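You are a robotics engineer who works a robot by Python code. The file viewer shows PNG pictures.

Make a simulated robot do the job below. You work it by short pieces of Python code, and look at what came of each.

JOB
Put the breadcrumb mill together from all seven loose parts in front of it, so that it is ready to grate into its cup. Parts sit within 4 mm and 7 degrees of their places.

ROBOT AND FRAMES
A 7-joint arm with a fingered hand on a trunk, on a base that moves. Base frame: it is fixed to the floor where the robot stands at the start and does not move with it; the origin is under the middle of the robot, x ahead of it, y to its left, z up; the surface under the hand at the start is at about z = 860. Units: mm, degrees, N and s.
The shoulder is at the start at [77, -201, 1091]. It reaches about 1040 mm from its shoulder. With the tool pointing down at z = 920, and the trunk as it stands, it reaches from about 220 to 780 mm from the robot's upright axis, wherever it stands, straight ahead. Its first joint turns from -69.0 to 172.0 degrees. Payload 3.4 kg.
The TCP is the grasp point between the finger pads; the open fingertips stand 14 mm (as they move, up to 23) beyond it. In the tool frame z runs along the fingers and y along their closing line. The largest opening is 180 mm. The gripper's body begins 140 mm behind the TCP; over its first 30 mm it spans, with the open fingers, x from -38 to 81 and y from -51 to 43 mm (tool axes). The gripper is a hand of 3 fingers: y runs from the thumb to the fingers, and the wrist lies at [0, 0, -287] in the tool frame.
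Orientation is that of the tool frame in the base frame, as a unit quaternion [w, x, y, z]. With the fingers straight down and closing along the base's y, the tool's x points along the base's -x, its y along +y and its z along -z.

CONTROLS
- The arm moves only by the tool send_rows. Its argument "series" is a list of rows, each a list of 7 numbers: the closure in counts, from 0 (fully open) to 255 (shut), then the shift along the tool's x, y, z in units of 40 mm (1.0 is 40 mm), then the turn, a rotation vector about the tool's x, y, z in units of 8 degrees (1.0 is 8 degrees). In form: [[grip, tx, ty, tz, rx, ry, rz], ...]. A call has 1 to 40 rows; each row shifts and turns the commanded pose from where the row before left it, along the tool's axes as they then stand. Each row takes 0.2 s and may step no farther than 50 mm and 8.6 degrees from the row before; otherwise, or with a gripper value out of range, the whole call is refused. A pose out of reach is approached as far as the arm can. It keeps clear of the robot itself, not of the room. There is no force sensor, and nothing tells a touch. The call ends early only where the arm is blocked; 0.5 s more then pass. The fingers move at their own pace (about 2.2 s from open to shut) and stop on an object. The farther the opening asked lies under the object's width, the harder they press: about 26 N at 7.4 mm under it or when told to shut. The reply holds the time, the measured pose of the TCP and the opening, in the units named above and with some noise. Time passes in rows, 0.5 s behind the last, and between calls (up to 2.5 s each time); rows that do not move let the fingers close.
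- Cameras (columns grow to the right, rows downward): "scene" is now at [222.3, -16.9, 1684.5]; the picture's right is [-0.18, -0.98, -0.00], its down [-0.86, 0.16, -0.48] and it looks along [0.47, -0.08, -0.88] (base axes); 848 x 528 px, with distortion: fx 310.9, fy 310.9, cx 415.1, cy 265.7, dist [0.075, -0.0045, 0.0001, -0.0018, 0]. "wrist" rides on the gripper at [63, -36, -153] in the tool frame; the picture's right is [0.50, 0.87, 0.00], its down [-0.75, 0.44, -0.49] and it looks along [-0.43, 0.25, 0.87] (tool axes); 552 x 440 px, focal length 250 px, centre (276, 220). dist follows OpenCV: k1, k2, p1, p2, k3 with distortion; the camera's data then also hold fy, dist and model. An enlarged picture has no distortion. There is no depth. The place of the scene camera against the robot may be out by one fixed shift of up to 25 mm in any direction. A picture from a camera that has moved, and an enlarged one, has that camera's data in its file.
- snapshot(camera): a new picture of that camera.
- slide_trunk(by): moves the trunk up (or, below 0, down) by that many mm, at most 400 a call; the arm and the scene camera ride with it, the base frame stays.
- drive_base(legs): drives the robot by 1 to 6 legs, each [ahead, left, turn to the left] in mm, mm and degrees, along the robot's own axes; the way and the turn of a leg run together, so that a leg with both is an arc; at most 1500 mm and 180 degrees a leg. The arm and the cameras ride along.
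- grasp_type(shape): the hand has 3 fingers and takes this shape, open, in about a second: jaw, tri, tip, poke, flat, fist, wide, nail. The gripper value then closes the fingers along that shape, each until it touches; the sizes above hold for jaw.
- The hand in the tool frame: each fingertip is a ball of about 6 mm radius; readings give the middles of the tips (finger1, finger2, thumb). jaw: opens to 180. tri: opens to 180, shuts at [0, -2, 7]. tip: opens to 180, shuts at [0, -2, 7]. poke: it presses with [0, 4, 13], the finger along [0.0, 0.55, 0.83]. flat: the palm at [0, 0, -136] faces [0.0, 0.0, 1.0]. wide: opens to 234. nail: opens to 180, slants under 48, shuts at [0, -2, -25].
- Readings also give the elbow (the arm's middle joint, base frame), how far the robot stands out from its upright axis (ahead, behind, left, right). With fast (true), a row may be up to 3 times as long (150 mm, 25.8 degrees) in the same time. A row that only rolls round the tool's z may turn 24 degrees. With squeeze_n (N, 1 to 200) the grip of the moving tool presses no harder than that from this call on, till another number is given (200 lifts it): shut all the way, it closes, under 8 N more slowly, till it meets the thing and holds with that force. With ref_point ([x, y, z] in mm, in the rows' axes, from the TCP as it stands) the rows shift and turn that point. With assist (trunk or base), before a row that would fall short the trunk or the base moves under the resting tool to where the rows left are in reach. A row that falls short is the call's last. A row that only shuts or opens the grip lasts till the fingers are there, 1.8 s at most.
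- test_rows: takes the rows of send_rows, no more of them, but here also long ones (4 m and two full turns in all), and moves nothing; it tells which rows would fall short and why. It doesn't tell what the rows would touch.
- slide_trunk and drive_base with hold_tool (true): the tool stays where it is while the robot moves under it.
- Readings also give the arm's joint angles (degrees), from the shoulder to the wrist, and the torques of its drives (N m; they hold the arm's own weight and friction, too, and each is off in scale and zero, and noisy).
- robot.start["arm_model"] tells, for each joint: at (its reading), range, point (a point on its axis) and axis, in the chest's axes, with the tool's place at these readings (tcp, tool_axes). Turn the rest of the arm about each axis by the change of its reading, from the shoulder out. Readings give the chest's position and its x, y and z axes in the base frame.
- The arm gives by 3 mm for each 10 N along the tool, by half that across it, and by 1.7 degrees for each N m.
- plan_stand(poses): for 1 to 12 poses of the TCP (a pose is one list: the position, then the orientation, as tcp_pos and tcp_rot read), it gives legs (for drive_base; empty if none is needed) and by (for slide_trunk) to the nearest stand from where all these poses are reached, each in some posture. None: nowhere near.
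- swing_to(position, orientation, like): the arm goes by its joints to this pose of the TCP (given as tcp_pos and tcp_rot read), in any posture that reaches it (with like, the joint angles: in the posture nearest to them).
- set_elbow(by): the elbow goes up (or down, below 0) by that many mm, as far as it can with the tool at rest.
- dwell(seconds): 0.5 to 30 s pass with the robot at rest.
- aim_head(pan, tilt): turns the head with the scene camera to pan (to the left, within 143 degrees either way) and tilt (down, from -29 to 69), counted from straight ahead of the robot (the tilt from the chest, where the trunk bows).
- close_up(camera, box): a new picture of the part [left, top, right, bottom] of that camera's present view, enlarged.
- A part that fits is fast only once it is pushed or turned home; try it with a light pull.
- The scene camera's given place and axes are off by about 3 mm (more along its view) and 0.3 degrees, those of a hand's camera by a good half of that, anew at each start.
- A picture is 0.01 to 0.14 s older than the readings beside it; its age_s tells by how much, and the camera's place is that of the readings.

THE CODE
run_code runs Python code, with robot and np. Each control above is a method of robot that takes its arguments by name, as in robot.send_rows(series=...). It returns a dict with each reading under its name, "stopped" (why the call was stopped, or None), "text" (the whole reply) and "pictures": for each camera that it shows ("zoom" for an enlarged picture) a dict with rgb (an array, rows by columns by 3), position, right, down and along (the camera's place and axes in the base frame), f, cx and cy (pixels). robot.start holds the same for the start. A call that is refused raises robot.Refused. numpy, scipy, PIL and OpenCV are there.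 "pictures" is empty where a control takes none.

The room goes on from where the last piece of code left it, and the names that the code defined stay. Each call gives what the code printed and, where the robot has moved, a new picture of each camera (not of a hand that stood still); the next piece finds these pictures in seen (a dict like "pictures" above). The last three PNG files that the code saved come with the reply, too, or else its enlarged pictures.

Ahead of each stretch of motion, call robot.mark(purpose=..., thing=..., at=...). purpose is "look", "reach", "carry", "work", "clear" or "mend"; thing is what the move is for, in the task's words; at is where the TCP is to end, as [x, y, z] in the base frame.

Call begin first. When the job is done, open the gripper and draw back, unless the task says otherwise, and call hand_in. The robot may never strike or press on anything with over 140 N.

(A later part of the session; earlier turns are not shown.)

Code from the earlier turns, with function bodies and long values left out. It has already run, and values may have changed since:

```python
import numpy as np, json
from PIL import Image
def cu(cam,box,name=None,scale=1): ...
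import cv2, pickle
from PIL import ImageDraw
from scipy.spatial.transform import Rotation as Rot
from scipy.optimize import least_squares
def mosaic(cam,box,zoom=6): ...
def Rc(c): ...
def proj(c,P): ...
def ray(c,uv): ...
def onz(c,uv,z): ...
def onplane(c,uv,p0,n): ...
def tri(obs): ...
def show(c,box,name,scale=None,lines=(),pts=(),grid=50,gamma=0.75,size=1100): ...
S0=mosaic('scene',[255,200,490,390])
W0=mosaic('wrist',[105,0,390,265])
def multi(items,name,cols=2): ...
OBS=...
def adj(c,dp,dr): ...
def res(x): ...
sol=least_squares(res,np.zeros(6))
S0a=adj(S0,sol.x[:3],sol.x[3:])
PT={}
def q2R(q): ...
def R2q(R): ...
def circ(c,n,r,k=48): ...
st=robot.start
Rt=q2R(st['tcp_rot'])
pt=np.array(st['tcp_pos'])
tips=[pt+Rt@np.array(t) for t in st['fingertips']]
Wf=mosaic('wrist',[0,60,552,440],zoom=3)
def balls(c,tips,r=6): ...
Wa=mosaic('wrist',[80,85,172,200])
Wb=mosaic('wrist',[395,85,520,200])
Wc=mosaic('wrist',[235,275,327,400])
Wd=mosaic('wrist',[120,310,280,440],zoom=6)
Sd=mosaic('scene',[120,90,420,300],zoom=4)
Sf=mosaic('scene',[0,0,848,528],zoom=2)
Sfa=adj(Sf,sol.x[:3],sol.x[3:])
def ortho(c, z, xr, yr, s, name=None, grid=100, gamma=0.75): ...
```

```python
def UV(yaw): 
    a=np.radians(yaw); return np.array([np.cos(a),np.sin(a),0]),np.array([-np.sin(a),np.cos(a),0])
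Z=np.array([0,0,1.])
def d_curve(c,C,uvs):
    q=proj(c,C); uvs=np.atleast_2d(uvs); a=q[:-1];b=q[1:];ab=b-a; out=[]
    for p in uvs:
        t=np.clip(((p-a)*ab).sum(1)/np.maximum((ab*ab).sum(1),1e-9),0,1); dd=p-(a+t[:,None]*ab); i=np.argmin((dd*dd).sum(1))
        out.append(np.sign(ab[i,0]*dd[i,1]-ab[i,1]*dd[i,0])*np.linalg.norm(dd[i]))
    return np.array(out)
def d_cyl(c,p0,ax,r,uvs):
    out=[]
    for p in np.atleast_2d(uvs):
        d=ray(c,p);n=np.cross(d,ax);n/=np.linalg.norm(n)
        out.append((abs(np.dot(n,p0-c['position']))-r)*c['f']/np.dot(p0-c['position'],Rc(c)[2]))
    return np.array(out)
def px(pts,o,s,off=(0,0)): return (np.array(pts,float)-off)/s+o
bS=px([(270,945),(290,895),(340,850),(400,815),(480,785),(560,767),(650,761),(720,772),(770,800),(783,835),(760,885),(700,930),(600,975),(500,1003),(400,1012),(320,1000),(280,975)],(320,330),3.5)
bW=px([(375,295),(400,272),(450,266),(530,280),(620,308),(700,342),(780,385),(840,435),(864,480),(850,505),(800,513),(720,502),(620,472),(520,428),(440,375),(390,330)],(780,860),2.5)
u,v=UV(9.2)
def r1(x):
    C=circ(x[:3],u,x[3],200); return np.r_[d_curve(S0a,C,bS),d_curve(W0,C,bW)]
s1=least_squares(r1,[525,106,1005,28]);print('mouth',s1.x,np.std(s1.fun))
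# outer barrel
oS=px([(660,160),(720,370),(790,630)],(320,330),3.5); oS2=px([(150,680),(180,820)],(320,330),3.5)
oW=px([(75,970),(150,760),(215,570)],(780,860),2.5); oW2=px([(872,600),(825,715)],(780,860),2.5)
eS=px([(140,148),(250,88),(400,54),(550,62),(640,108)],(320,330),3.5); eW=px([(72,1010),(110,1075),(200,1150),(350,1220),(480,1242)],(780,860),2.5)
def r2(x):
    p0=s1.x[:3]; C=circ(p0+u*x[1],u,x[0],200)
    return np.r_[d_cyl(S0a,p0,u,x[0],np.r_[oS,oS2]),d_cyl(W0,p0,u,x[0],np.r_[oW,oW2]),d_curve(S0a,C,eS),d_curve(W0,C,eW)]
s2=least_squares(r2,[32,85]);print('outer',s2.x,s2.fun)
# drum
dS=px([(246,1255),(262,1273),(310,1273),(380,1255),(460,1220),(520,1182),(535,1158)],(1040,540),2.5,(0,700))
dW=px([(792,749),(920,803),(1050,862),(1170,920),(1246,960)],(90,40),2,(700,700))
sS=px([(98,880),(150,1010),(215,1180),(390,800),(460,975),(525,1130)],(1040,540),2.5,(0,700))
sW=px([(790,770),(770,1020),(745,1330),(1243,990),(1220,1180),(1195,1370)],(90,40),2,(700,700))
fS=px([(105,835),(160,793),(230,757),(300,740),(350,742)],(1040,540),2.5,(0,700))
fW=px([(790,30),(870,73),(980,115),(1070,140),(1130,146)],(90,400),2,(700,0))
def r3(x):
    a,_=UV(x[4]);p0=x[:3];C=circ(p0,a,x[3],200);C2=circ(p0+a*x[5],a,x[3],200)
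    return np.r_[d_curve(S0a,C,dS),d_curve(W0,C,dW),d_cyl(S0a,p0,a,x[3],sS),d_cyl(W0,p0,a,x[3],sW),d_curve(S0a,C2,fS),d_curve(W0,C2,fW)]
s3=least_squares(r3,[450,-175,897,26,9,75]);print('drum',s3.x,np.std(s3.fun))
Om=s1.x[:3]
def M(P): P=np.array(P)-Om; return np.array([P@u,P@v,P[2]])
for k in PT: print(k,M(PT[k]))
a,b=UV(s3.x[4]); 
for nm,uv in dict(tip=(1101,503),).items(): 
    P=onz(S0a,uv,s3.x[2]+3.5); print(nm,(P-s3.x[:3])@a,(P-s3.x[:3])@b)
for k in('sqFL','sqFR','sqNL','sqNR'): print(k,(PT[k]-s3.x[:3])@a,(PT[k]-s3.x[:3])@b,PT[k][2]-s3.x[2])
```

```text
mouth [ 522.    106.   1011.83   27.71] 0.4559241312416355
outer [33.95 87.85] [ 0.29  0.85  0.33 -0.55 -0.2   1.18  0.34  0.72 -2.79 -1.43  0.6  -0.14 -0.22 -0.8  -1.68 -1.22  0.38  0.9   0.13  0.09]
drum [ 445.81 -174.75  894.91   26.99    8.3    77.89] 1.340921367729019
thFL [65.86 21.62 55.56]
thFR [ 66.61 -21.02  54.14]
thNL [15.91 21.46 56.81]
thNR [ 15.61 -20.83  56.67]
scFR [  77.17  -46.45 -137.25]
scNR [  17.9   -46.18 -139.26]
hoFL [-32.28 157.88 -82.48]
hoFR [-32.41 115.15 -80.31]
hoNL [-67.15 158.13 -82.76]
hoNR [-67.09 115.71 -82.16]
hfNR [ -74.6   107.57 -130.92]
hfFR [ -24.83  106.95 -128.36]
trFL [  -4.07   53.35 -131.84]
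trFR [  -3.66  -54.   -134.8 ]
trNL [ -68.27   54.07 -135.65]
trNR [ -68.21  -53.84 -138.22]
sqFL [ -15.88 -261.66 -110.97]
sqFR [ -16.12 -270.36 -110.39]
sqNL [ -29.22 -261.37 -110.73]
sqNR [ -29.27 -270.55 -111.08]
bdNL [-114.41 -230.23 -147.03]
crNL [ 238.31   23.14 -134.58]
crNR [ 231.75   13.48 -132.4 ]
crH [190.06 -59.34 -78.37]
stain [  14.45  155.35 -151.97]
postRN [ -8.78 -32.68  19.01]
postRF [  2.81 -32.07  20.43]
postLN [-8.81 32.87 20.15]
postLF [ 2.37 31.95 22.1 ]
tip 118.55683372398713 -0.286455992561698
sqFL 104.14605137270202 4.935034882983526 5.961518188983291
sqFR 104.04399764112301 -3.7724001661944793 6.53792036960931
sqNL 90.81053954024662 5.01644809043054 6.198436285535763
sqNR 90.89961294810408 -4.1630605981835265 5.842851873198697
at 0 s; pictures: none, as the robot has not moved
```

```python
from scipy.spatial import ConvexHull
sil=[(Wa,2,px([(118,305),(88,255),(86,200),(110,148),(160,110),(215,86),(265,81),(320,97),(378,130),(410,180),(432,235),(430,262),(400,305),(365,358),(300,400),(200,390)],(0,0),700/690)),
(Wb,0,px([(885,345),(800,290),(760,255),(750,230),(765,180),(800,125),(840,93),(905,72),(955,76),(1025,96),(1070,126),(1088,170),(1086,215),(1078,232),(1050,320),(950,370)],(0,0),700/750,(700,0))),
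(Wc,1,px([(185,980),(165,955),(156,925),(160,860),(170,825),(190,800),(215,788),(225,780),(238,778),(255,783),(285,800),(303,830),(313,875),(316,925),(308,955),(288,980),(237,1000)],(0,0),700/750,(0,700))),
(S0a,0,px([(860,1158),(835,1185),(821,1220),(822,1255),(835,1285),(875,1335),(915,1363),(960,1373),(1005,1364),(1050,1335),(1073,1295),(1072,1245),(1045,1190),(1005,1145),(930,1125)],(60,460),700/340,(700,700))),
(S0a,2,px([(1062,388),(1100,378),(1130,387),(1150,410),(1172,455),(1172,487),(1160,512),(1135,530),(1108,534),(1080,528),(1052,503),(1030,465),(1025,420)],(0,0),1300/900))]
g=np.arange(-30,30.1,.5);Gr,Gt,Gz=np.meshgrid(g,g,g,indexing='ij');G=np.c_[Gr.ravel(),Gt.ravel(),Gz.ravel()]
ang=np.radians([30,150,-90])
def floc(i): return np.array([[np.cos(ang[i]),np.sin(ang[i]),0],[-np.sin(ang[i]),np.cos(ang[i]),0],[0,0,1]])
def carve(sl):
    ok=np.ones(len(G),bool)
    for c,i,o in sl:
        h=ConvexHull(o).equations
        for sg in(1,-1):
            P=tips[i]+((G[ok]*[1,sg,1])@floc(i))@Rt.T; q=proj(c,P)
            ok[np.where(ok)[0][(q@h[:,:2].T+h[:,2]).max(1)>4]]=False
    return G[ok]
for nm,sl in(('wrist',sil[:3]),('all',sil)):
    H=carve(sl);print(nm,H.min(0),H.max(0))
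    for z in range(-20,20,3):
        s=H[H[:,2]==z]
        if len(s):print(z,'r',s[:,0].min(),s[:,0].max(),'t',s[:,1].max(),'at r',s[s[:,1]==s[:,1].max(),0].mean())
# joints of finger 1
for nm,us,uw in(('knuckle',(139,510),None),):pass
print(proj(S0a,tips[1]),proj(S0a,pt+Rt@np.array([63,-36,-153])))
```

```text
wrist [ -9.  -12.5 -30. ] [26.5 12.5 30. ]
-20 r -8.0 14.5 t 12.0 at r 1.0
-17 r -7.5 16.0 t 12.0 at r 3.75
-14 r -7.5 17.5 t 12.5 at r 6.75
-11 r -7.0 18.5 t 12.5 at r 6.75
-8 r -6.5 20.0 t 12.5 at r 6.25
-5 r -6.0 20.5 t 12.5 at r 6.5
-2 r -5.5 21.5 t 12.0 at r 6.0
1 r -5.0 22.5 t 11.0 at r 5.5
4 r -4.5 23.0 t 10.0 at r 6.5
7 r -3.0 24.0 t 9.0 at r 7.75
10 r 0.0 24.5 t 8.0 at r 9.0
13 r 3.0 25.0 t 7.0 at r 10.75
16 r 6.0 25.5 t 6.0 at r 12.5
19 r 9.0 26.0 t 5.0 at r 14.25
all [ -7.5 -12.5 -30. ] [17.5 12.5 19. ]
-20 r -6.5 14.5 t 10.5 at r 4.75
-17 r -7.0 16.0 t 12.0 at r 4.0
-14 r -7.5 16.5 t 12.5 at r 6.75
-11 r -7.0 17.0 t 12.5 at r 6.75
-8 r -6.5 17.5 t 12.5 at r 6.25
-5 r -6.0 17.5 t 12.5 at r 6.5
-2 r -5.5 17.5 t 12.0 at r 6.0
1 r -5.0 17.0 t 11.0 at r 5.25
4 r -4.5 16.5 t 9.0 at r 5.25
7 r -3.0 16.0 t 7.5 at r 5.25
10 r 0.0 15.0 t 6.0 at r 7.5
13 r 3.0 14.0 t 4.0 at r 6.75
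16 r 6.0 12.5 t 2.5 at r 7.5
19 r 9.0 9.5 t 0.0 at r 9.25
[[209.44 167.01]] [[374.76 232.12]]
at 0 s; pictures: none, as the robot has not moved
```

```python
AM=robot.start['arm_model']
q0=np.array(AM['at']);JP=np.array(AM['point']);JA=np.array(AM['axis']);JA/=np.linalg.norm(JA,axis=1)[:,None];JR=np.array(AM['range'])
T0p=np.array(AM['tcp']);T0R=np.array(AM['tool_axes']).T
def fk(q):
    R=np.eye(3);t=np.zeros(3);P=[]
    for i in range(7):
        P.append(R@JP[i]+t)
        Ri=Rot.from_rotvec(JA[i]*np.radians(q[i]-q0[i])).as_matrix()
        t=t+R@(JP[i]-Ri@JP[i]);R=R@Ri
    return R@T0p+t,R@T0R,np.array(P)
def chest(rd): return np.array(rd['chest position']),np.array(rd['chest axes']).T
def chest_at(x,y,h,dz=0):
    cp,cR=chest(robot.start);Rz=Rot.from_euler('z',h,degrees=True).as_matrix()
    return np.array([x,y,dz])+Rz@(cp-[-3.6,.6,0]),Rz@cR
def ik(p,R,ch,qs,w=0.02):
    cp,cR=ch;pl=cR.T@(np.array(p)-cp);Rl=cR.T@R
    def r(q):
        a,b,_=fk(q);return np.r_[a-pl,Rot.from_matrix(b@Rl.T).as_rotvec()*300,(q-qs)*w]
    s=least_squares(r,np.clip(qs,JR[:,0]+1,JR[:,1]-1),bounds=(JR[:,0],JR[:,1]));_,_,P=fk(s.x)
    return s.x,np.linalg.norm(s.fun[:6]),cp+P@cR.T
def toolR(zdir,thumb):
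    z=np.array(zdir,float);z/=np.linalg.norm(z);y=-np.array(thumb,float);y-=z*(y@z);y/=np.linalg.norm(y);return np.c_[np.cross(y,z),y,z]
def cs(a): return np.cos(np.radians(a)),np.sin(np.radians(a))
c15,s15=cs(15);Rd=toolR(u*c15-Z*s15,Z)
Ppick=np.array([456,-173,902.]);Pins=Om-u*20+Z*7
def pose(p,R): return [float(a) for a in p]+R2q(R)
print(robot.plan_stand(poses=[pose(Ppick-u*40,Rd),pose(Ppick,Rd),pose(Pins-u*100,Rd),pose(Pins,Rd)])['text'])
Rk=toolR(-u,Z)
print(robot.plan_stand(poses=[pose(Om+u*120,Rk),pose(Om+u*150,Rk),pose([545,210,870],toolR(-Z,u)),pose([750,160,870],toolR(-Z,u))])['text'])
for stand in[(-200,0,9),(-300,0,9),(-250,-100,20),(-200,100,-10)]:
    ch=chest_at(*stand)
    for seed in(q0,np.array([20,30,0,110,0,0,0.])):
        q=seed.copy();print(stand)
        for p in(Ppick-u*40,Ppick,Pins-u*100,Pins):
            q,e,P=ik(p,Rd,ch,q);print('  ',q.round(),round(e,1),P[3].round())
```

```text
legs: []
by: 100.0
legs: [[300.0, 600.0, 0.0]]
by: -100.0
(-200, 0, 9)
   [ 116.   83. -147.  144.  -31.  -64.  -69.] 2.4 [  35. -551. 1080.]
   [ 117.   78. -145.  139.  -26.  -63.  -67.] 0.0 [  67. -538. 1092.]
   [ 117.   28. -116.  144.   17. -106.  -61.] 0.0 [ 274. -282. 1174.]
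   [ 117.   29. -116.  129.   16.  -89.  -66.] 0.0 [ 271. -294. 1173.]
(-200, 0, 9)
   [-32. 112.  -4. 144. -33. -69. -52.] 0.2 [  85. -521. 1171.]
   [-36. 117.   2. 139. -28. -67. -48.] 0.0 [ 111. -501. 1187.]
   [ -66.  147.   67.  144.   14. -101.  -67.] 19.8 [ 268. -316. 1154.]
   [-66. 147.  67. 130.  14. -88. -70.] 12.8 [ 268. -316. 1154.]
(-300, 0, 9)
   [ 107.   76. -129.  130.  -21.  -56.  -69.] 0.0 [ -15. -530. 1083.]
   [ 108.   71. -128.  124.  -19.  -53.  -67.] 0.0 [  11. -515. 1088.]
   [ 115.   33. -115.  130.   14.  -89.  -69.] 0.0 [ 168. -314. 1160.]
   [ 114.   30. -114.  112.   15.  -75.  -72.] 0.0 [ 174. -296. 1156.]
(-300, 0, 9)
   [ 30.  68. -43. 132. -14. -54. -98.] 0.0 [ -62. -520.  945.]
   [  36.   63.  -45.  126.  -10.  -53. -103.] 0.0 [ -38. -500.  926.]
   [  64.   21.  -62.  125.  -10.  -96. -117.] 0.0 [ 127. -250.  880.]
   [  68.   20.  -60.  108.   -6.  -83. -118.] 0.0 [ 144. -238.  903.]
(-250, -100, 20)
   [ 110.   76. -140.  143.  -22.  -79.  -67.] 0.0 [ 129. -567. 1084.]
   [ 112.   73. -138.  138.  -18.  -75.  -66.] 0.0 [ 142. -557. 1091.]
   [ 114.   28. -113.  132.   21. -106.  -63.] 0.0 [ 272. -287. 1160.]
   [ 114.   29. -114.  117.   19.  -90.  -68.] 0.0 [ 272. -298. 1158.]
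(-250, -100, 20)
   [-41. 119.   5. 144. -21. -82. -48.] 0.0 [ 166. -518. 1183.]
   [-41. 121.   8. 138. -17. -77. -46.] 0.0 [ 174. -507. 1192.]
   [ -66.  147.   68.  135.   18. -101.  -66.] 21.6 [ 269. -321. 1155.]
   [-66. 147.  66. 119.  17. -87. -70.] 16.2 [ 269. -321. 1154.]
(-200, 100, -10)
   [ 104.   72. -126.  132.  -28.  -43.  -69.] 0.0 [ -78. -489. 1078.]
   [ 104.   67. -125.  126.  -25.  -43.  -68.] 0.0 [ -41. -480. 1082.]
   [ 114.   26. -114.  141.    9.  -89.  -69.] 0.0 [ 165. -313. 1160.]
   [ 114.   23. -112.  124.   11.  -75.  -72.] 0.0 [ 176. -296. 1158.]
(-200, 100, -10)
   [  37.   67.  -53.  135.  -12.  -43. -104.] 0.0 [-123. -467.  942.]
   [  43.   61.  -56.  130.   -7.  -43. -108.] 0.0 [ -88. -453.  924.]
   [  65.   17.  -72.  138.   -8.  -98. -117.] 0.0 [ 136. -249.  879.]
   [  69.   15.  -69.  121.   -3.  -84. -118.] 0.0 [ 154. -238.  899.]
at 0 s; pictures: scene, wrist
```

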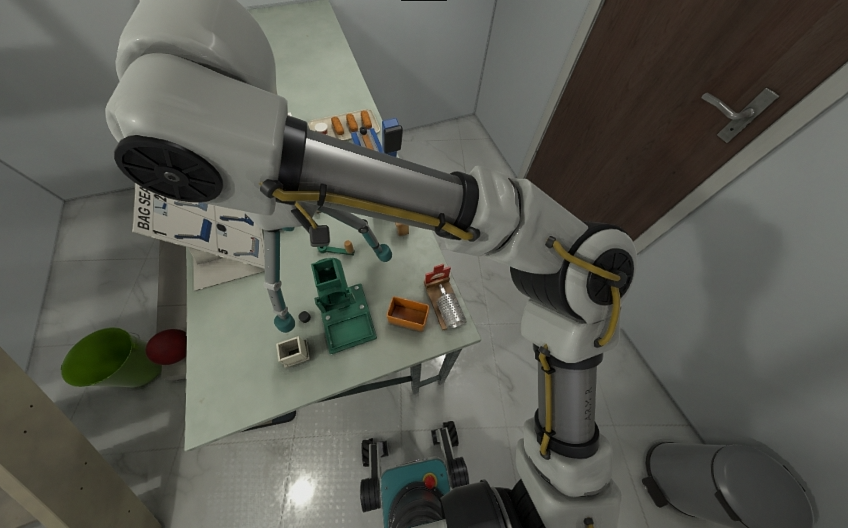

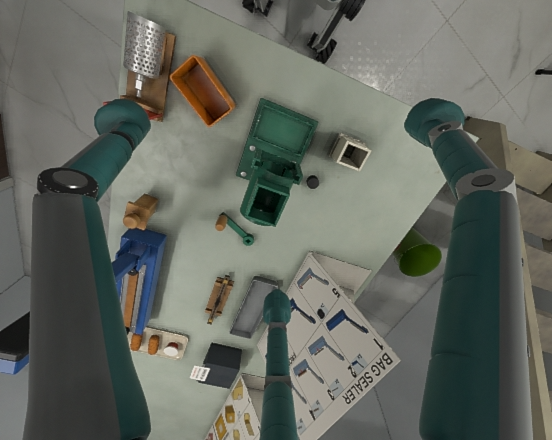

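```python
robot.mark(purpose='look',thing='floor behind the robot',at=[477,80,1245])
r=robot.aim_head(pan=-135,tilt=50)
print(r['text'])
Sb=mosaic('scene',[0,0,848,528],zoom=1.5)
ortho(adj(Sb,sol.x[:3],[0,0,0]),0,(-2200,1000),(-1800,1400),0.33,'a.png',grid=200)
```

```text
time: 2.5
tcp_pos: [476.7, 79.7, 1244.7]
tcp_rot: [-0.002, -0.001, 1.0, 0.001]
width: 180.0
shape: jaw
fingertips: [[83.1, 48.6, 7.5], [-83.0, 48.3, 7.2], [0.1, -96.2, 7.9]]
joint angles: [144.8, 7.4, -75.6, 76.0, 131.6, -115.1, -6.0]
joint torques: [25.8, 1.7, 6.27, -5.32, -0.54, -0.14, -0.14]
elbow: [352.0, -220.5, 1360.6]
trunk travel left (down, up): [-200.0, 342.0]
robot x, y, heading: [-3.6, 0.6, -0.1]
stands out: [569.0, 255.0, 238.0, 299.0]
chest position: [60.5, -1.2, 1093.5]
chest axes: [[0.9808, 0.0004, -0.1948], [0.0, 1.0, 0.0019], [0.1948, -0.0019, 0.9808]]
head pan, tilt: [-134.9, 49.9]
at 2 s; pictures: scene, wrist, a.png
```

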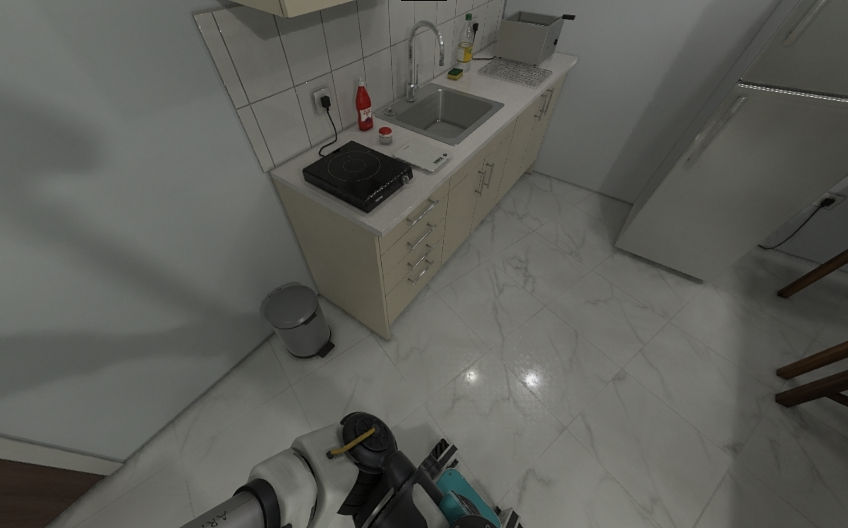

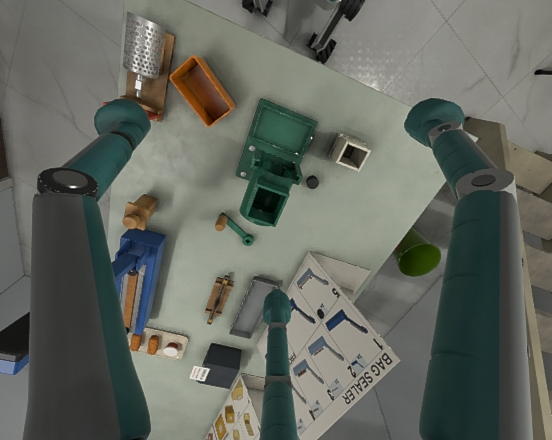

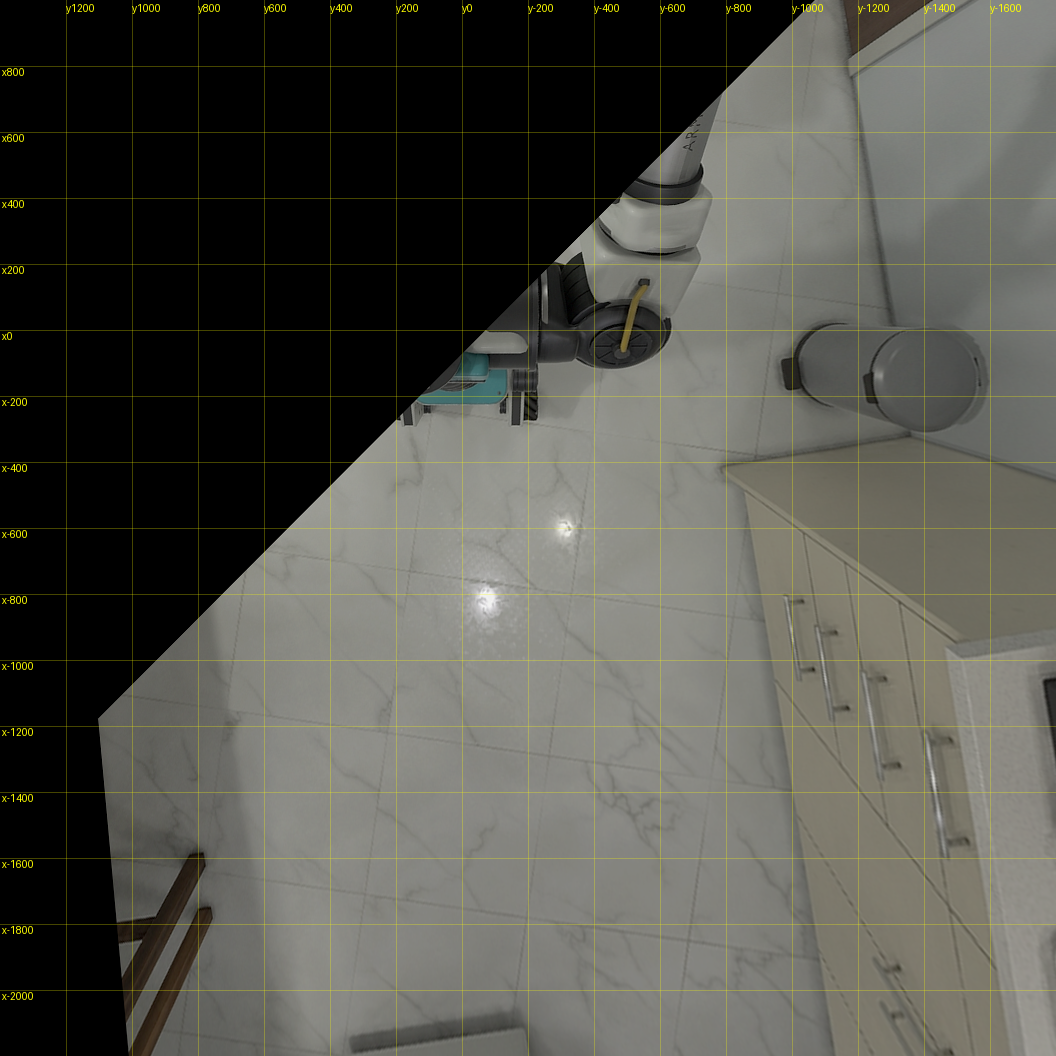

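```python
LAST={'r':r}
def upd(r):
    LAST['r']=r
    if r.get('stopped'): print('STOPPED',r['stopped'])
    return r
def cur(): r=LAST['r'];return np.array(r['tcp_pos'],float),q2R(r['tcp_rot'])
def brief(r=None):
    r=r or LAST['r']
    print('t',r['time'],'tcp',r['tcp_pos'],r['tcp_rot'],'w',r['width'],'\n tips',r['fingertips'],'\n q',r['joint angles'],'tau',r['joint torques'],'\n elbow',r['elbow'],'base',r['robot x, y, heading'],'chest',r['chest position'],r['trunk travel left (down, up)'])
robot.mark(purpose='reach',thing='drum',at=[177,80,1245])
upd(robot.aim_head(pan=-3,tilt=55))
upd(robot.drive_base(legs=[[-300,0,0]]));brief()
```

```text
t 7.3 tcp [184.5, 76.3, 1243.4] [-0.001, 0.002, 1.0, 0.001] w 180.0 
 tips [[83.1, 48.6, 7.5], [-83.0, 48.3, 7.2], [0.1, -96.2, 7.9]] 
 q [144.8, 7.4, -75.6, 75.9, 131.5, -115.1, -6.1] tau [25.3, 3.13, 6.5, -5.3, -0.51, -0.06, -0.06] 
 elbow [53.9, -221.8, 1365.2] base [-293.4, 1.5, -0.1] chest [-231.1, -2.0, 1093.7] [-200.0, 342.0]
at 7 s; pictures: scene, wrist
```

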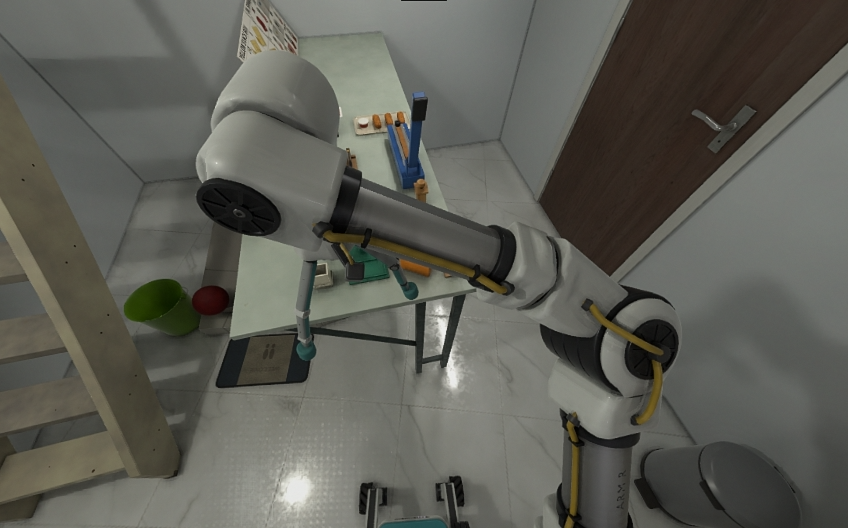

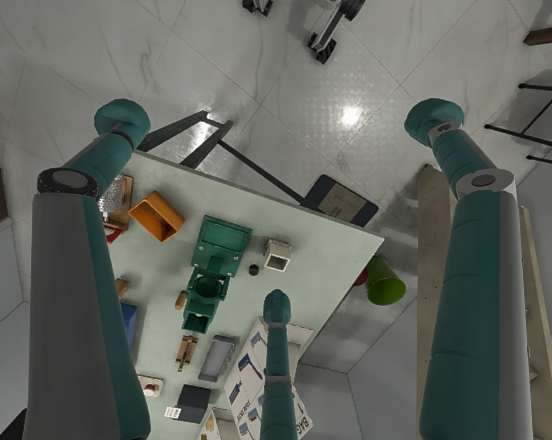

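```python
W1=mosaic('wrist',[95,170,300,345])
r=robot.close_up(camera='wrist',box=[100,100,200,200]);print([k for k in r], r.get('tcp_pos'))
print(W1['position'],W1['rgb'].shape)
show(W1,[0,0,1230,1050],'a.png',pts=list(PT.values()),lines=[circ(Om,u,27.7)],grid=50,size=1400,gamma=.6)
S1=mosaic('scene',[380,80,450,210])
show(adj(S1,sol.x[:3],[0,0,0]),[0,0,850,800],'b.png',grid=50,size=850)
```

```text
['stopped', 'text', '4.40 times; it has an f, cx and cy of its own', 'pictures'] None
[ 122.3   40.1 1397.7] (1050, 1230, 3)
at 7 s; pictures: a.png, b.png
```

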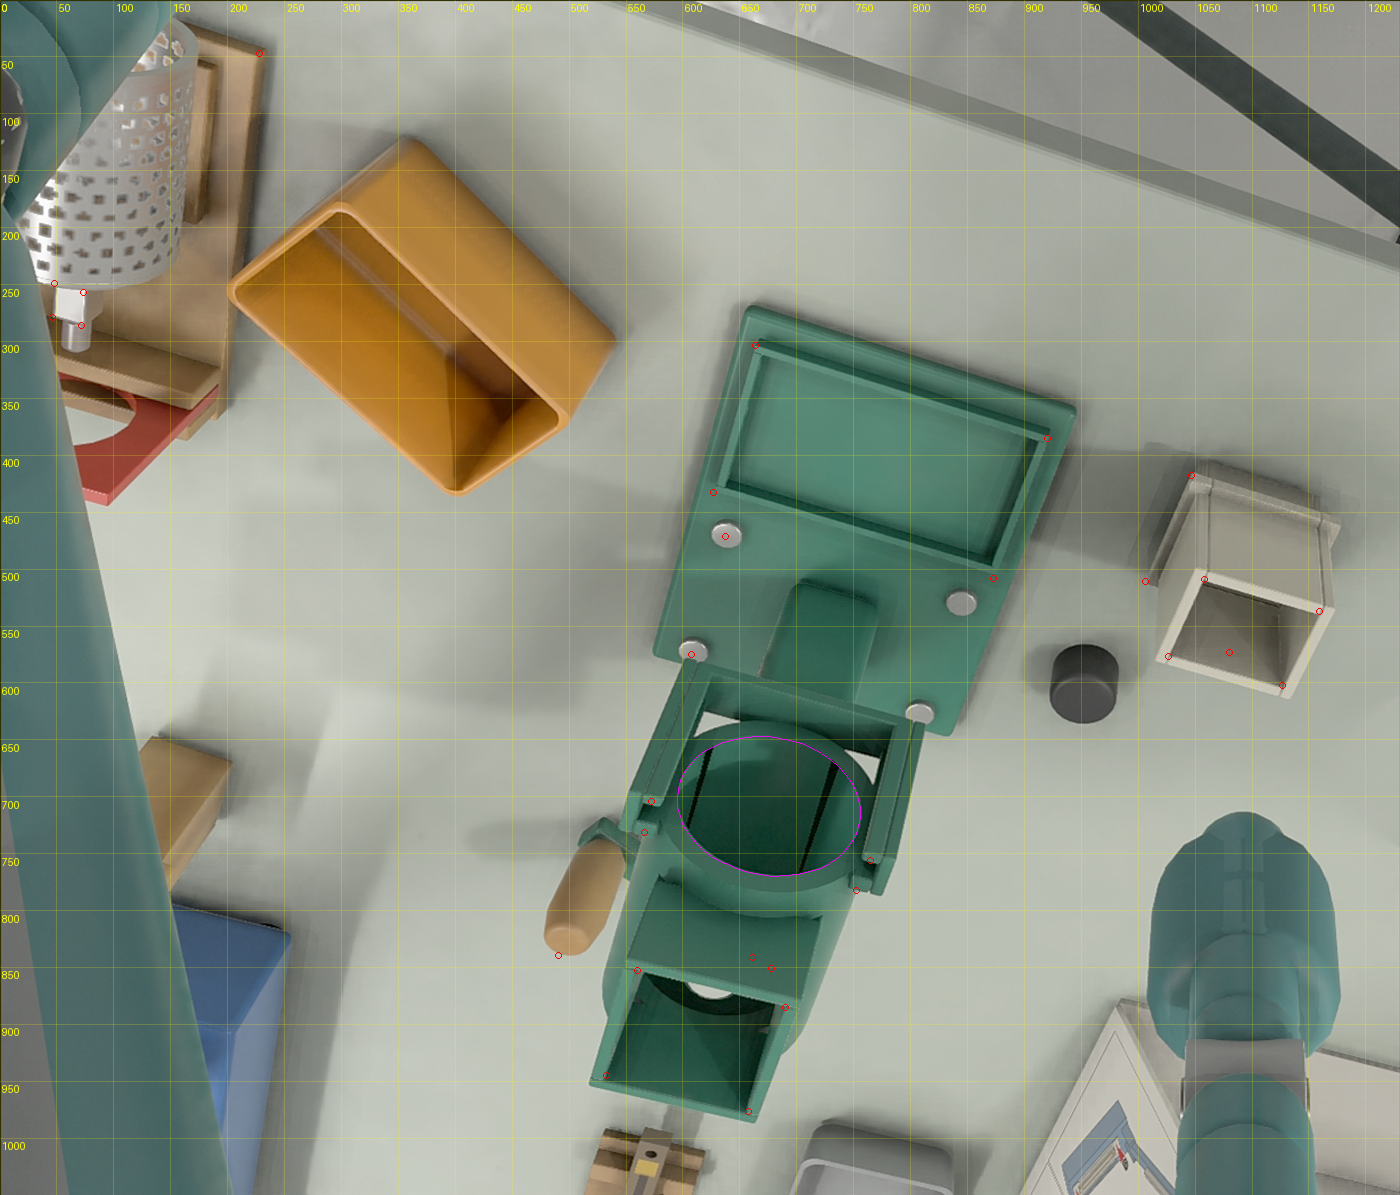

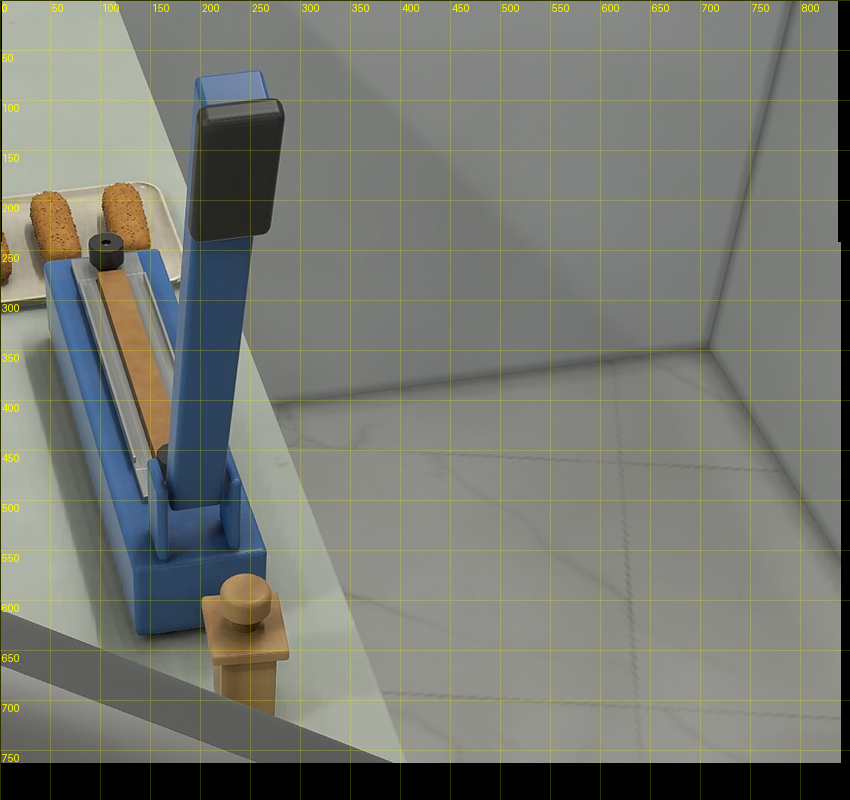

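```python
multi([(W1,[500,730,780,1010],{'scale':2.5,'gamma':.55}),(W1,[540,540,820,820],{'scale':2.5,'gamma':.55}),(W1,[600,260,950,610],{'scale':2,'gamma':.55}),(W1,[900,380,1180,660],{'scale':2.5})],'a.png')
multi([(W1,[0,0,350,460],{'scale':2}),(W1,[440,690,615,865],{'scale':4})],'b.png')
```

```text
at 7 s; pictures: a.png, b.png
```

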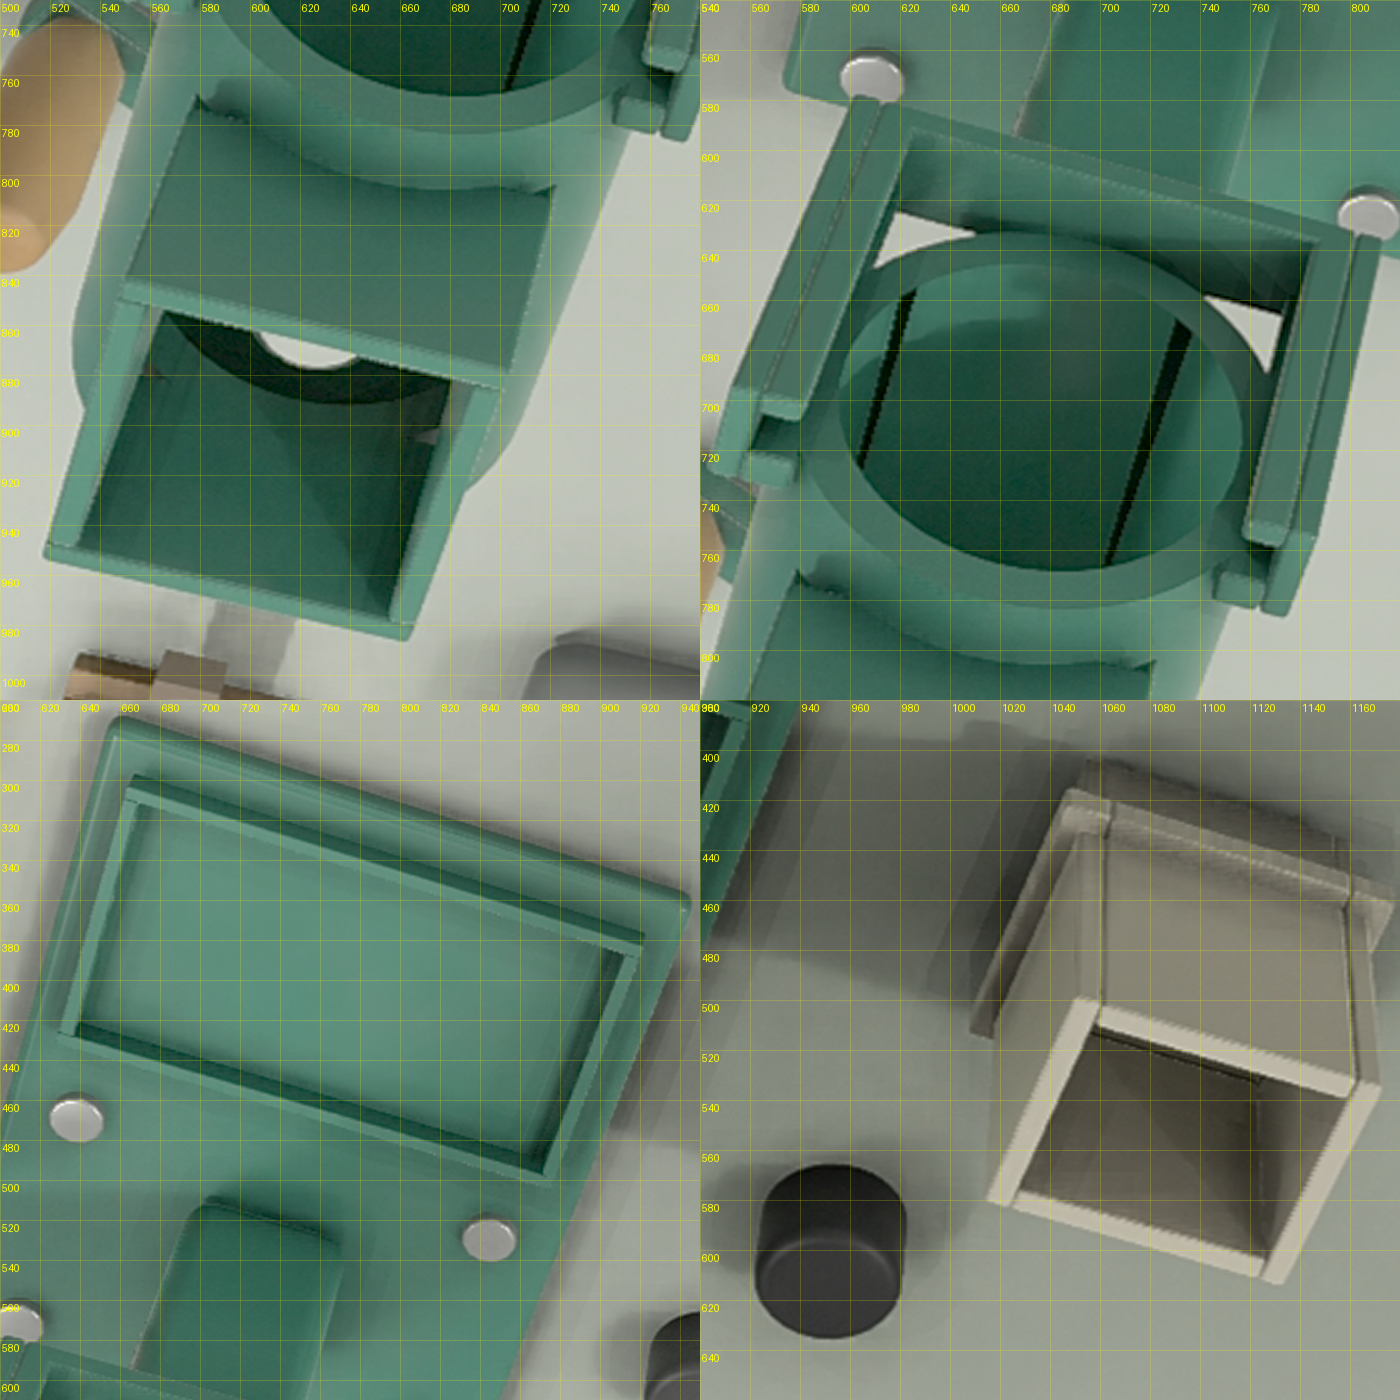

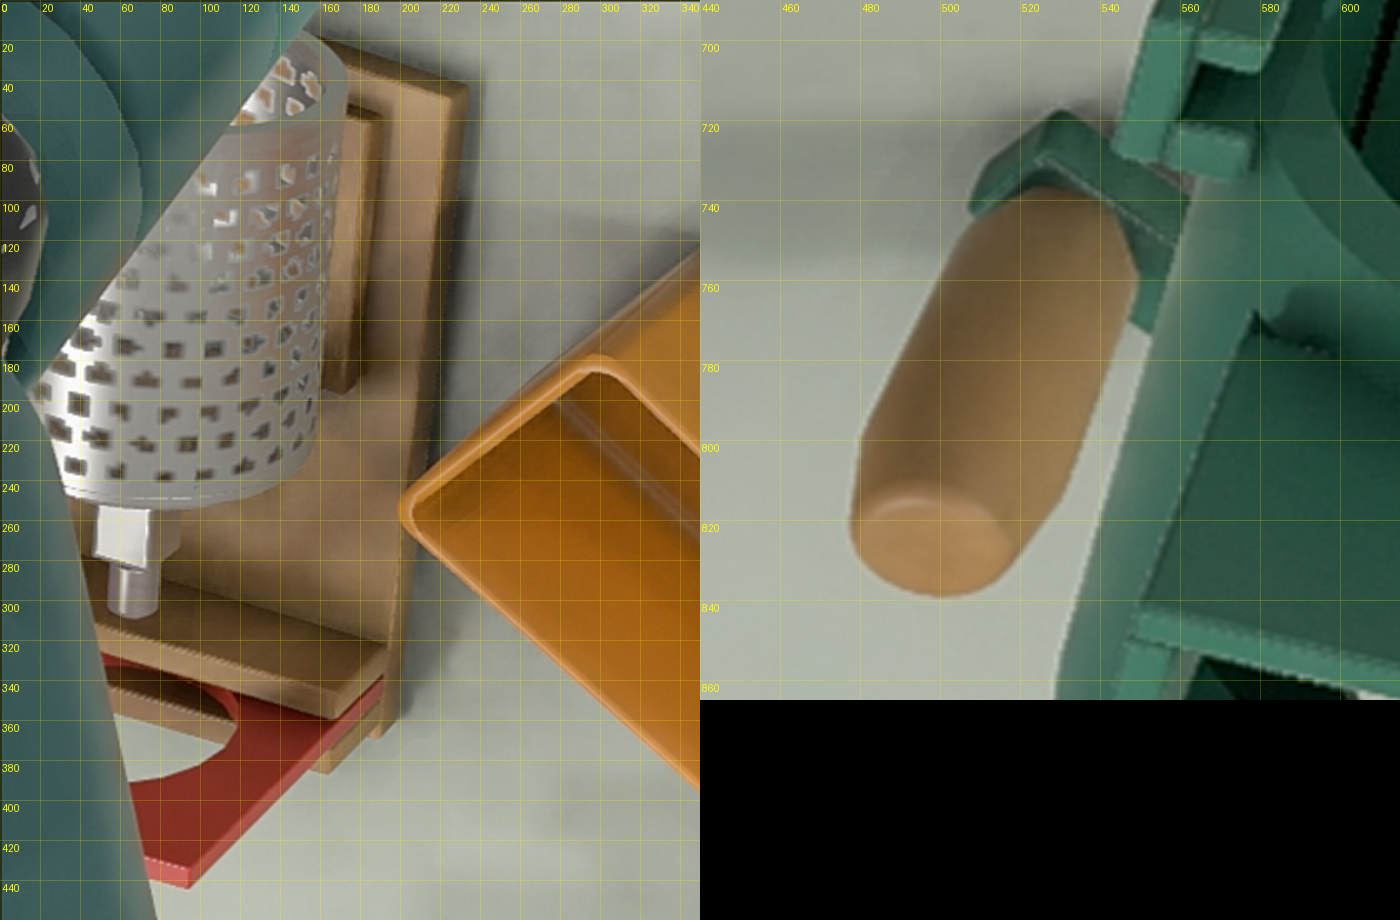

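```python
for k,uv in dict(thNR=(560.4,853.6),thNL=(688.8,884.4),thFR=(530.8,949.2),thFL=(656,978),scFR=(608.8,571.2),postRN=(572.4,703.2),postRF=(568,727.2),postLN=(766,754.4),postLF=(755.2,776),
 trNR=(663.5,303),trNL=(921,383),trFR=(629,428),trFL=(875,503),scNR=(638.5,470),hoNR=(1058,510),hoNL=(1159.2,539.2),hoFR=(1027.2,576),hoFL=(1126,603.2),sqFL=(72.5,284),sqFR=(47,278),bdNL=(231,48.5),crH=(498,826.5),hfNR=(1047,424),hfFR=(1009,513)).items(): OBS[k]['W1']=uv
OBS['scNL']={'S0':(431,700.5),'W1':(844.5,530)}
OBS['cap']={'S0':(288.8,688.8),'W0':(1249.5,1099.3),'W1':(951.2,615.2)}
OBS['gTLn']={'S0':(1014.4,449.6),'W1':(95,434)};OBS['gTLf']={'S0':(1012.4,441.2),'W1':(94.5,444.5)}
VIEW={'S0':(S0,0),'W0':(W0,0),'W1':(W1,1)}
LEVEL=[['thFL','thFR','thNL','thNR'],['trFL','trFR','trNL','trNR'],['hoFL','hoFR','hoNL','hoNR'],['scFR','scNR','scNL'],['sqFL','sqFR','sqNL','sqNR']]
def camadj(c,e):
    R=Rc(c).T; return adj(c,R@e[:3],R@e[3:6])
def BA(verbose=True):
    names=list(VIEW);keys=list(OBS);ns=max(s for _,s in VIEW.values())+1
    def cams(x):
        out={}
        for i,n in enumerate(names):
            c,s=VIEW[n]
            c=camadj(c,x[:6]) if c['cam']=='wrist' else camadj(c,x[6:12])
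            c=adj(c,x[12+6*i:15+6*i],x[15+6*i:18+6*i])
            o=12+6*len(names)+3*s;d=x[o:o+3]
            Rz=Rot.from_euler('z',d[2],degrees=True).as_matrix();c0=np.array([500,0,0.])
            out[n]=adj(c,c0+Rz@(c['position']-c0)+[d[0],d[1],0]-c['position'],[0,0,d[2]])
        return out
    nc=12+6*len(names)+3*ns
    sg=np.r_[[1.5]*3,[.17]*3,[15]*3,[.3]*3,np.tile([.6]*3+[.12]*3,len(names)),[.01]*3,np.tile([3,3,.2],ns-1)]
    def r(x):
        C=cams(x);P=dict(zip(keys,x[nc:].reshape(-1,3)));o=[x[:nc]/sg]
        for n in names:
            ks=[k for k in keys if n in OBS[k]]
            if ks:o.append(((proj(C[n],[P[k] for k in ks])-[OBS[k][n] for k in ks])/OSIG.get(n,1.0)).ravel())
        for L in LEVEL:
            z=np.array([P[k][2] for k in L]);o.append((z-z.mean())/.2)
        return np.concatenate(o)
    P0=[tri([(VIEW[n][0],uv) for n,uv in OBS[k].items()])[0] for k in keys]
    s=least_squares(r,np.r_[np.zeros(nc),np.ravel(P0)],loss='soft_l1',f_scale=1.5,x_scale='jac',max_nfev=60)
    C=cams(s.x);P=dict(zip(keys,s.x[nc:].reshape(-1,3)))
    print('wrist',s.x[:6],'scene',s.x[6:12],'stands',s.x[12+6*len(names):nc].reshape(-1,3))
    if verbose:
        for i,n in enumerate(names):print(n,s.x[12+6*i:18+6*i])
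        for k in keys: print(k,P[k],{n:round(float(np.linalg.norm(proj(C[n],P[k])[0]-uv)),1) for n,uv in OBS[k].items()})
    return C,P,s.x
OSIG={}
CA,PT,XB=BA()
```

```text
wrist [ 0.11 -0.09 -0.22 -0.27 -0.1  -0.05] scene [ 7.27 -3.01  5.44 -0.47  0.15 -0.08] stands [[-0.   -0.   -0.  ]
 [-0.14  0.    0.18]]
S0 [ 0.01 -0.01 -0.01 -0.02  0.06  0.  ]
W0 [-0.03 -0.   -0.16  0.04 -0.56 -0.06]
W1 [-0.01  0.    0.19 -0.04  0.07  0.06]
thFL [ 591.05  139.51 1065.38] {'S0': 3.6, 'W0': 1.0, 'W1': 0.3}
thFR [ 597.86   96.81 1065.36] {'S0': 3.6, 'W0': 0.8, 'W1': 1.1}
thNL [ 541.18  131.3  1065.4 ] {'S0': 5.8, 'W0': 1.0, 'W1': 0.9}
thNR [ 547.86   89.08 1065.4 ] {'S0': 5.2, 'W0': 1.9, 'W1': 1.1}
scFR [618.6   74.05 861.69] {'S0': 2.1, 'W0': 1.4, 'W1': 0.5}
scNR [557.8   64.52 861.71] {'S0': 1.6, 'W0': 0.7, 'W1': 0.3}
hoFL [472.78 261.28 921.81] {'S0': 0.5, 'W0': 0.5, 'W1': 0.1}
hoFR [480.13 219.01 921.85] {'S0': 0.6, 'W0': 1.0, 'W1': 0.5}
hoNL [437.59 255.71 921.78] {'S0': 0.5, 'W0': 0.8, 'W1': 0.5}
hoNR [444.71 213.24 921.82] {'S0': 0.3, 'W0': 0.3, 'W1': 0.2}
hfNR [438.87 203.48 874.76] {'S0': 3.5, 'W0': 0.7, 'W1': 2.1}
hfFR [489.42 212.34 873.22] {'S0': 2.1, 'W0': 0.6, 'W1': 2.1}
trFL [520.67 162.49 863.88] {'S0': 0.7, 'W0': 1.5, 'W1': 1.1}
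trFR [537.72  53.06 863.83] {'S0': 0.6, 'W0': 0.5, 'W1': 1.0}
trNL [454.43 151.72 863.85] {'S0': 0.4, 'W0': 0.5, 'W1': 1.0}
trNR [471.79  42.55 863.86] {'S0': 0.8, 'W0': 0.9, 'W1': 1.1}
sqFL [ 557.27 -157.58  894.07] {'S0': 0.2, 'W0': 0.3, 'W1': 0.7}
sqFR [ 558.79 -166.6   894.13] {'S0': 0.6, 'W0': 0.3, 'W1': 0.5}
sqNL [ 543.97 -159.48  894.1 ] {'S0': 0.1, 'W0': 0.1}
sqNR [ 545.34 -168.61  894.1 ] {'S0': 0.2, 'W0': 0.1}
bdNL [ 453.9  -141.75  856.64] {'S0': 1.7, 'W0': 0.2, 'W1': 0.8}
crNL [ 414.05   41.92 1397.91] {'S0': 6.4, 'W0': 0.0}
crNR [ 414.14   41.96 1397.76] {'S0': 14.8, 'W0': 0.0}
crH [744.2   81.1  909.72] {'S0': 4.5, 'W0': 2.7, 'W1': 0.5}
stain [523.29 270.46 840.82] {'S0': 0.2, 'W0': 0.2}
postRN [ 525.68   73.26 1026.55] {'S0': 4.9, 'W0': 0.9, 'W1': 0.4}
postRF [ 538.07   76.   1025.58] {'S0': 5.3, 'W0': 0.8, 'W1': 0.5}
postLN [ 515.39  139.29 1026.58] {'S0': 5.0, 'W0': 0.8, 'W1': 0.4}
postLF [ 527.63  140.77 1025.94] {'S0': 5.7, 'W0': 1.0, 'W1': 0.8}
scNL [542.71 157.39 861.73] {'S0': 0.7, 'W1': 0.8}
cap [556.81 218.87 869.88] {'S0': 1.3, 'W0': 1.4, 'W1': 1.1}
gTLn [ 587.29 -121.89  931.54] {'S0': 1.7, 'W1': 1.0}
gTLf [ 591.55 -121.08  932.09] {'S0': 0.2, 'W1': 0.1}
at 7 s; pictures: none, as the robot has not moved
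```

```python
CR={k:OBS.pop(k) for k in('crNL','crNR')}
XS={'scene':np.r_[Rc(S0)@sol.x[:3],Rc(S0)@sol.x[3:]]}
def BA(verbose=True,nfev=100):
    names=list(VIEW);keys=list(OBS);ns=max(s for _,s in VIEW.values())+1
    def cams(x):
        out={}
        for i,n in enumerate(names):
            c,s=VIEW[n]
            c=camadj(c,x[:6]) if c['cam']=='wrist' else adj(camadj(c,x[6:12]),Rot.from_euler('z',c.get('head',0),degrees=True).as_matrix()@x[12:15],[0,0,0])
            c=adj(c,x[15+6*i:18+6*i],x[18+6*i:21+6*i])
            o=15+6*len(names)+3*s;d=x[o:o+3]
            Rz=Rot.from_euler('z',d[2],degrees=True).as_matrix();c0=np.array([500,0,0.])
            out[n]=adj(c,c0+Rz@(c['position']-c0)+[d[0],d[1],0]-c['position'],[0,0,d[2]])
        return out
    nc=15+6*len(names)+3*ns
    sg=np.r_[[1.5]*3,[.17]*3,[3]*3,[.3]*3,[14]*3,np.tile([.6]*3+[.12]*3,len(names)),[.01]*3,np.tile([3,3,.2],ns-1)]
    def r(x):
        C=cams(x[:nc]*sg);P=dict(zip(keys,x[nc:].reshape(-1,3)));o=[x[:nc]]
        for n in names:
            ks=[k for k in keys if n in OBS[k]]
            if ks:o.append(((proj(C[n],[P[k] for k in ks])-[OBS[k][n] for k in ks])/OSIG.get(n,1.0)).ravel())
        for L in LEVEL:
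            z=np.array([P[k][2] for k in L]);o.append((z-z.mean())/.3)
        return np.concatenate(o)
    x0=np.zeros(nc);x0[12:15]=sol.x[:3];C=cams(x0)
    P0=[tri([(C[n],uv) for n,uv in OBS[k].items()])[0] for k in keys]
    s=least_squares(r,np.r_[x0/sg,np.ravel(P0)],method='lm',max_nfev=20000)
    x=s.x[:nc]*sg;C=cams(x);P=dict(zip(keys,s.x[nc:].reshape(-1,3)))
    print('cost',s.cost,'wrist',x[:6],'scene',x[6:15],'stands',x[15+6*len(names):nc].reshape(-1,3))
    for i,n in enumerate(names):print(n,x[15+6*i:21+6*i])
    if verbose:
        for k in keys: print(k,P[k],{n:round(float(np.linalg.norm(proj(C[n],P[k])[0]-uv)),1) for n,uv in OBS[k].items()})
    return C,P,x
CA,PT,XB=BA()
```

```text
cost 29.993841565247887 wrist [ 0.03  0.13 -0.07 -0.03 -0.   -0.04] scene [  0.29   0.38   0.35  -0.11   0.18   0.02  -4.66  -5.67 -10.63] stands [[ 0.   -0.   -0.  ]
 [-0.25  0.19  0.09]]
S0 [-0.01 -0.01 -0.02 -0.02  0.02 -0.02]
W0 [ 0.02  0.    0.03  0.05 -0.02 -0.02]
W1 [-0.01  0.01 -0.01 -0.05 -0.    0.03]
thFL [ 583.6   138.12 1068.29] {'S0': 0.7, 'W0': 0.5, 'W1': 0.2}
thFR [ 590.34   96.03 1068.25] {'S0': 0.7, 'W0': 0.5, 'W1': 0.8}
thNL [ 534.84  130.11 1068.27] {'S0': 0.8, 'W0': 0.1, 'W1': 0.9}
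thNR [ 541.31   88.43 1068.28] {'S0': 0.5, 'W0': 1.1, 'W1': 1.1}
scFR [607.97  73.26 869.95] {'S0': 0.6, 'W0': 0.1, 'W1': 0.6}
scNR [548.4   63.93 870.  ] {'S0': 0.1, 'W0': 0.2, 'W1': 0.3}
hoFL [465.3  257.25 929.18] {'S0': 0.5, 'W0': 0.2, 'W1': 0.3}
hoFR [472.51 215.73 929.25] {'S0': 0.5, 'W0': 0.9, 'W1': 0.6}
hoNL [430.76 251.87 929.14] {'S0': 0.3, 'W0': 0.4, 'W1': 0.3}
hoNR [437.74 210.15 929.21] {'S0': 0.2, 'W0': 0.0, 'W1': 0.2}
hfNR [431.34 200.17 884.14] {'S0': 2.5, 'W0': 0.9, 'W1': 1.9}
hfFR [481.08 208.83 882.37] {'S0': 1.5, 'W0': 0.3, 'W1': 1.9}
trFL [511.73 160.   872.93] {'S0': 1.4, 'W0': 1.8, 'W1': 1.0}
trFR [528.51  52.65 872.77] {'S0': 1.1, 'W0': 0.3, 'W1': 1.4}
trNL [446.82 149.48 872.86] {'S0': 0.8, 'W0': 0.6, 'W1': 0.9}
trNR [463.86  42.34 872.84] {'S0': 0.2, 'W0': 0.7, 'W1': 0.7}
sqFL [ 548.77 -154.59  900.46] {'S0': 0.2, 'W0': 0.4, 'W1': 0.4}
sqFR [ 550.26 -163.44  900.58] {'S0': 0.7, 'W0': 0.1, 'W1': 0.8}
sqNL [ 535.65 -156.47  900.49] {'S0': 0.3, 'W0': 0.1}
sqNR [ 537.   -165.46  900.48] {'S0': 0.6, 'W0': 0.4}
bdNL [ 446.41 -138.84  865.22] {'S0': 1.3, 'W0': 0.7, 'W1': 1.4}
crH [730.41  79.97 917.45] {'S0': 1.0, 'W0': 1.1, 'W1': 0.4}
stain [512.22 262.78 858.4 ] {'S0': 0.7, 'W0': 0.6}
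postRN [ 519.24   72.83 1030.06] {'S0': 0.3, 'W0': 0.4, 'W1': 0.2}
postRF [ 531.45   75.51 1029.14] {'S0': 0.8, 'W0': 0.4, 'W1': 0.4}
postLN [ 509.    137.94 1030.24] {'S0': 0.4, 'W0': 0.2, 'W1': 0.2}
postLF [ 521.1   139.38 1029.62] {'S0': 1.2, 'W0': 0.8, 'W1': 0.8}
scNL [534.13 155.16 869.98] {'S0': 0.2, 'W1': 0.2}
cap [547.21 215.18 878.77] {'S0': 0.8, 'W0': 1.3, 'W1': 0.9}
gTLn [ 577.73 -119.22  938.19] {'S0': 1.2, 'W1': 1.0}
gTLf [ 582.07 -118.56  938.52] {'S0': 0.2, 'W1': 0.2}
at 7 s; pictures: none, as the robot has not moved
```

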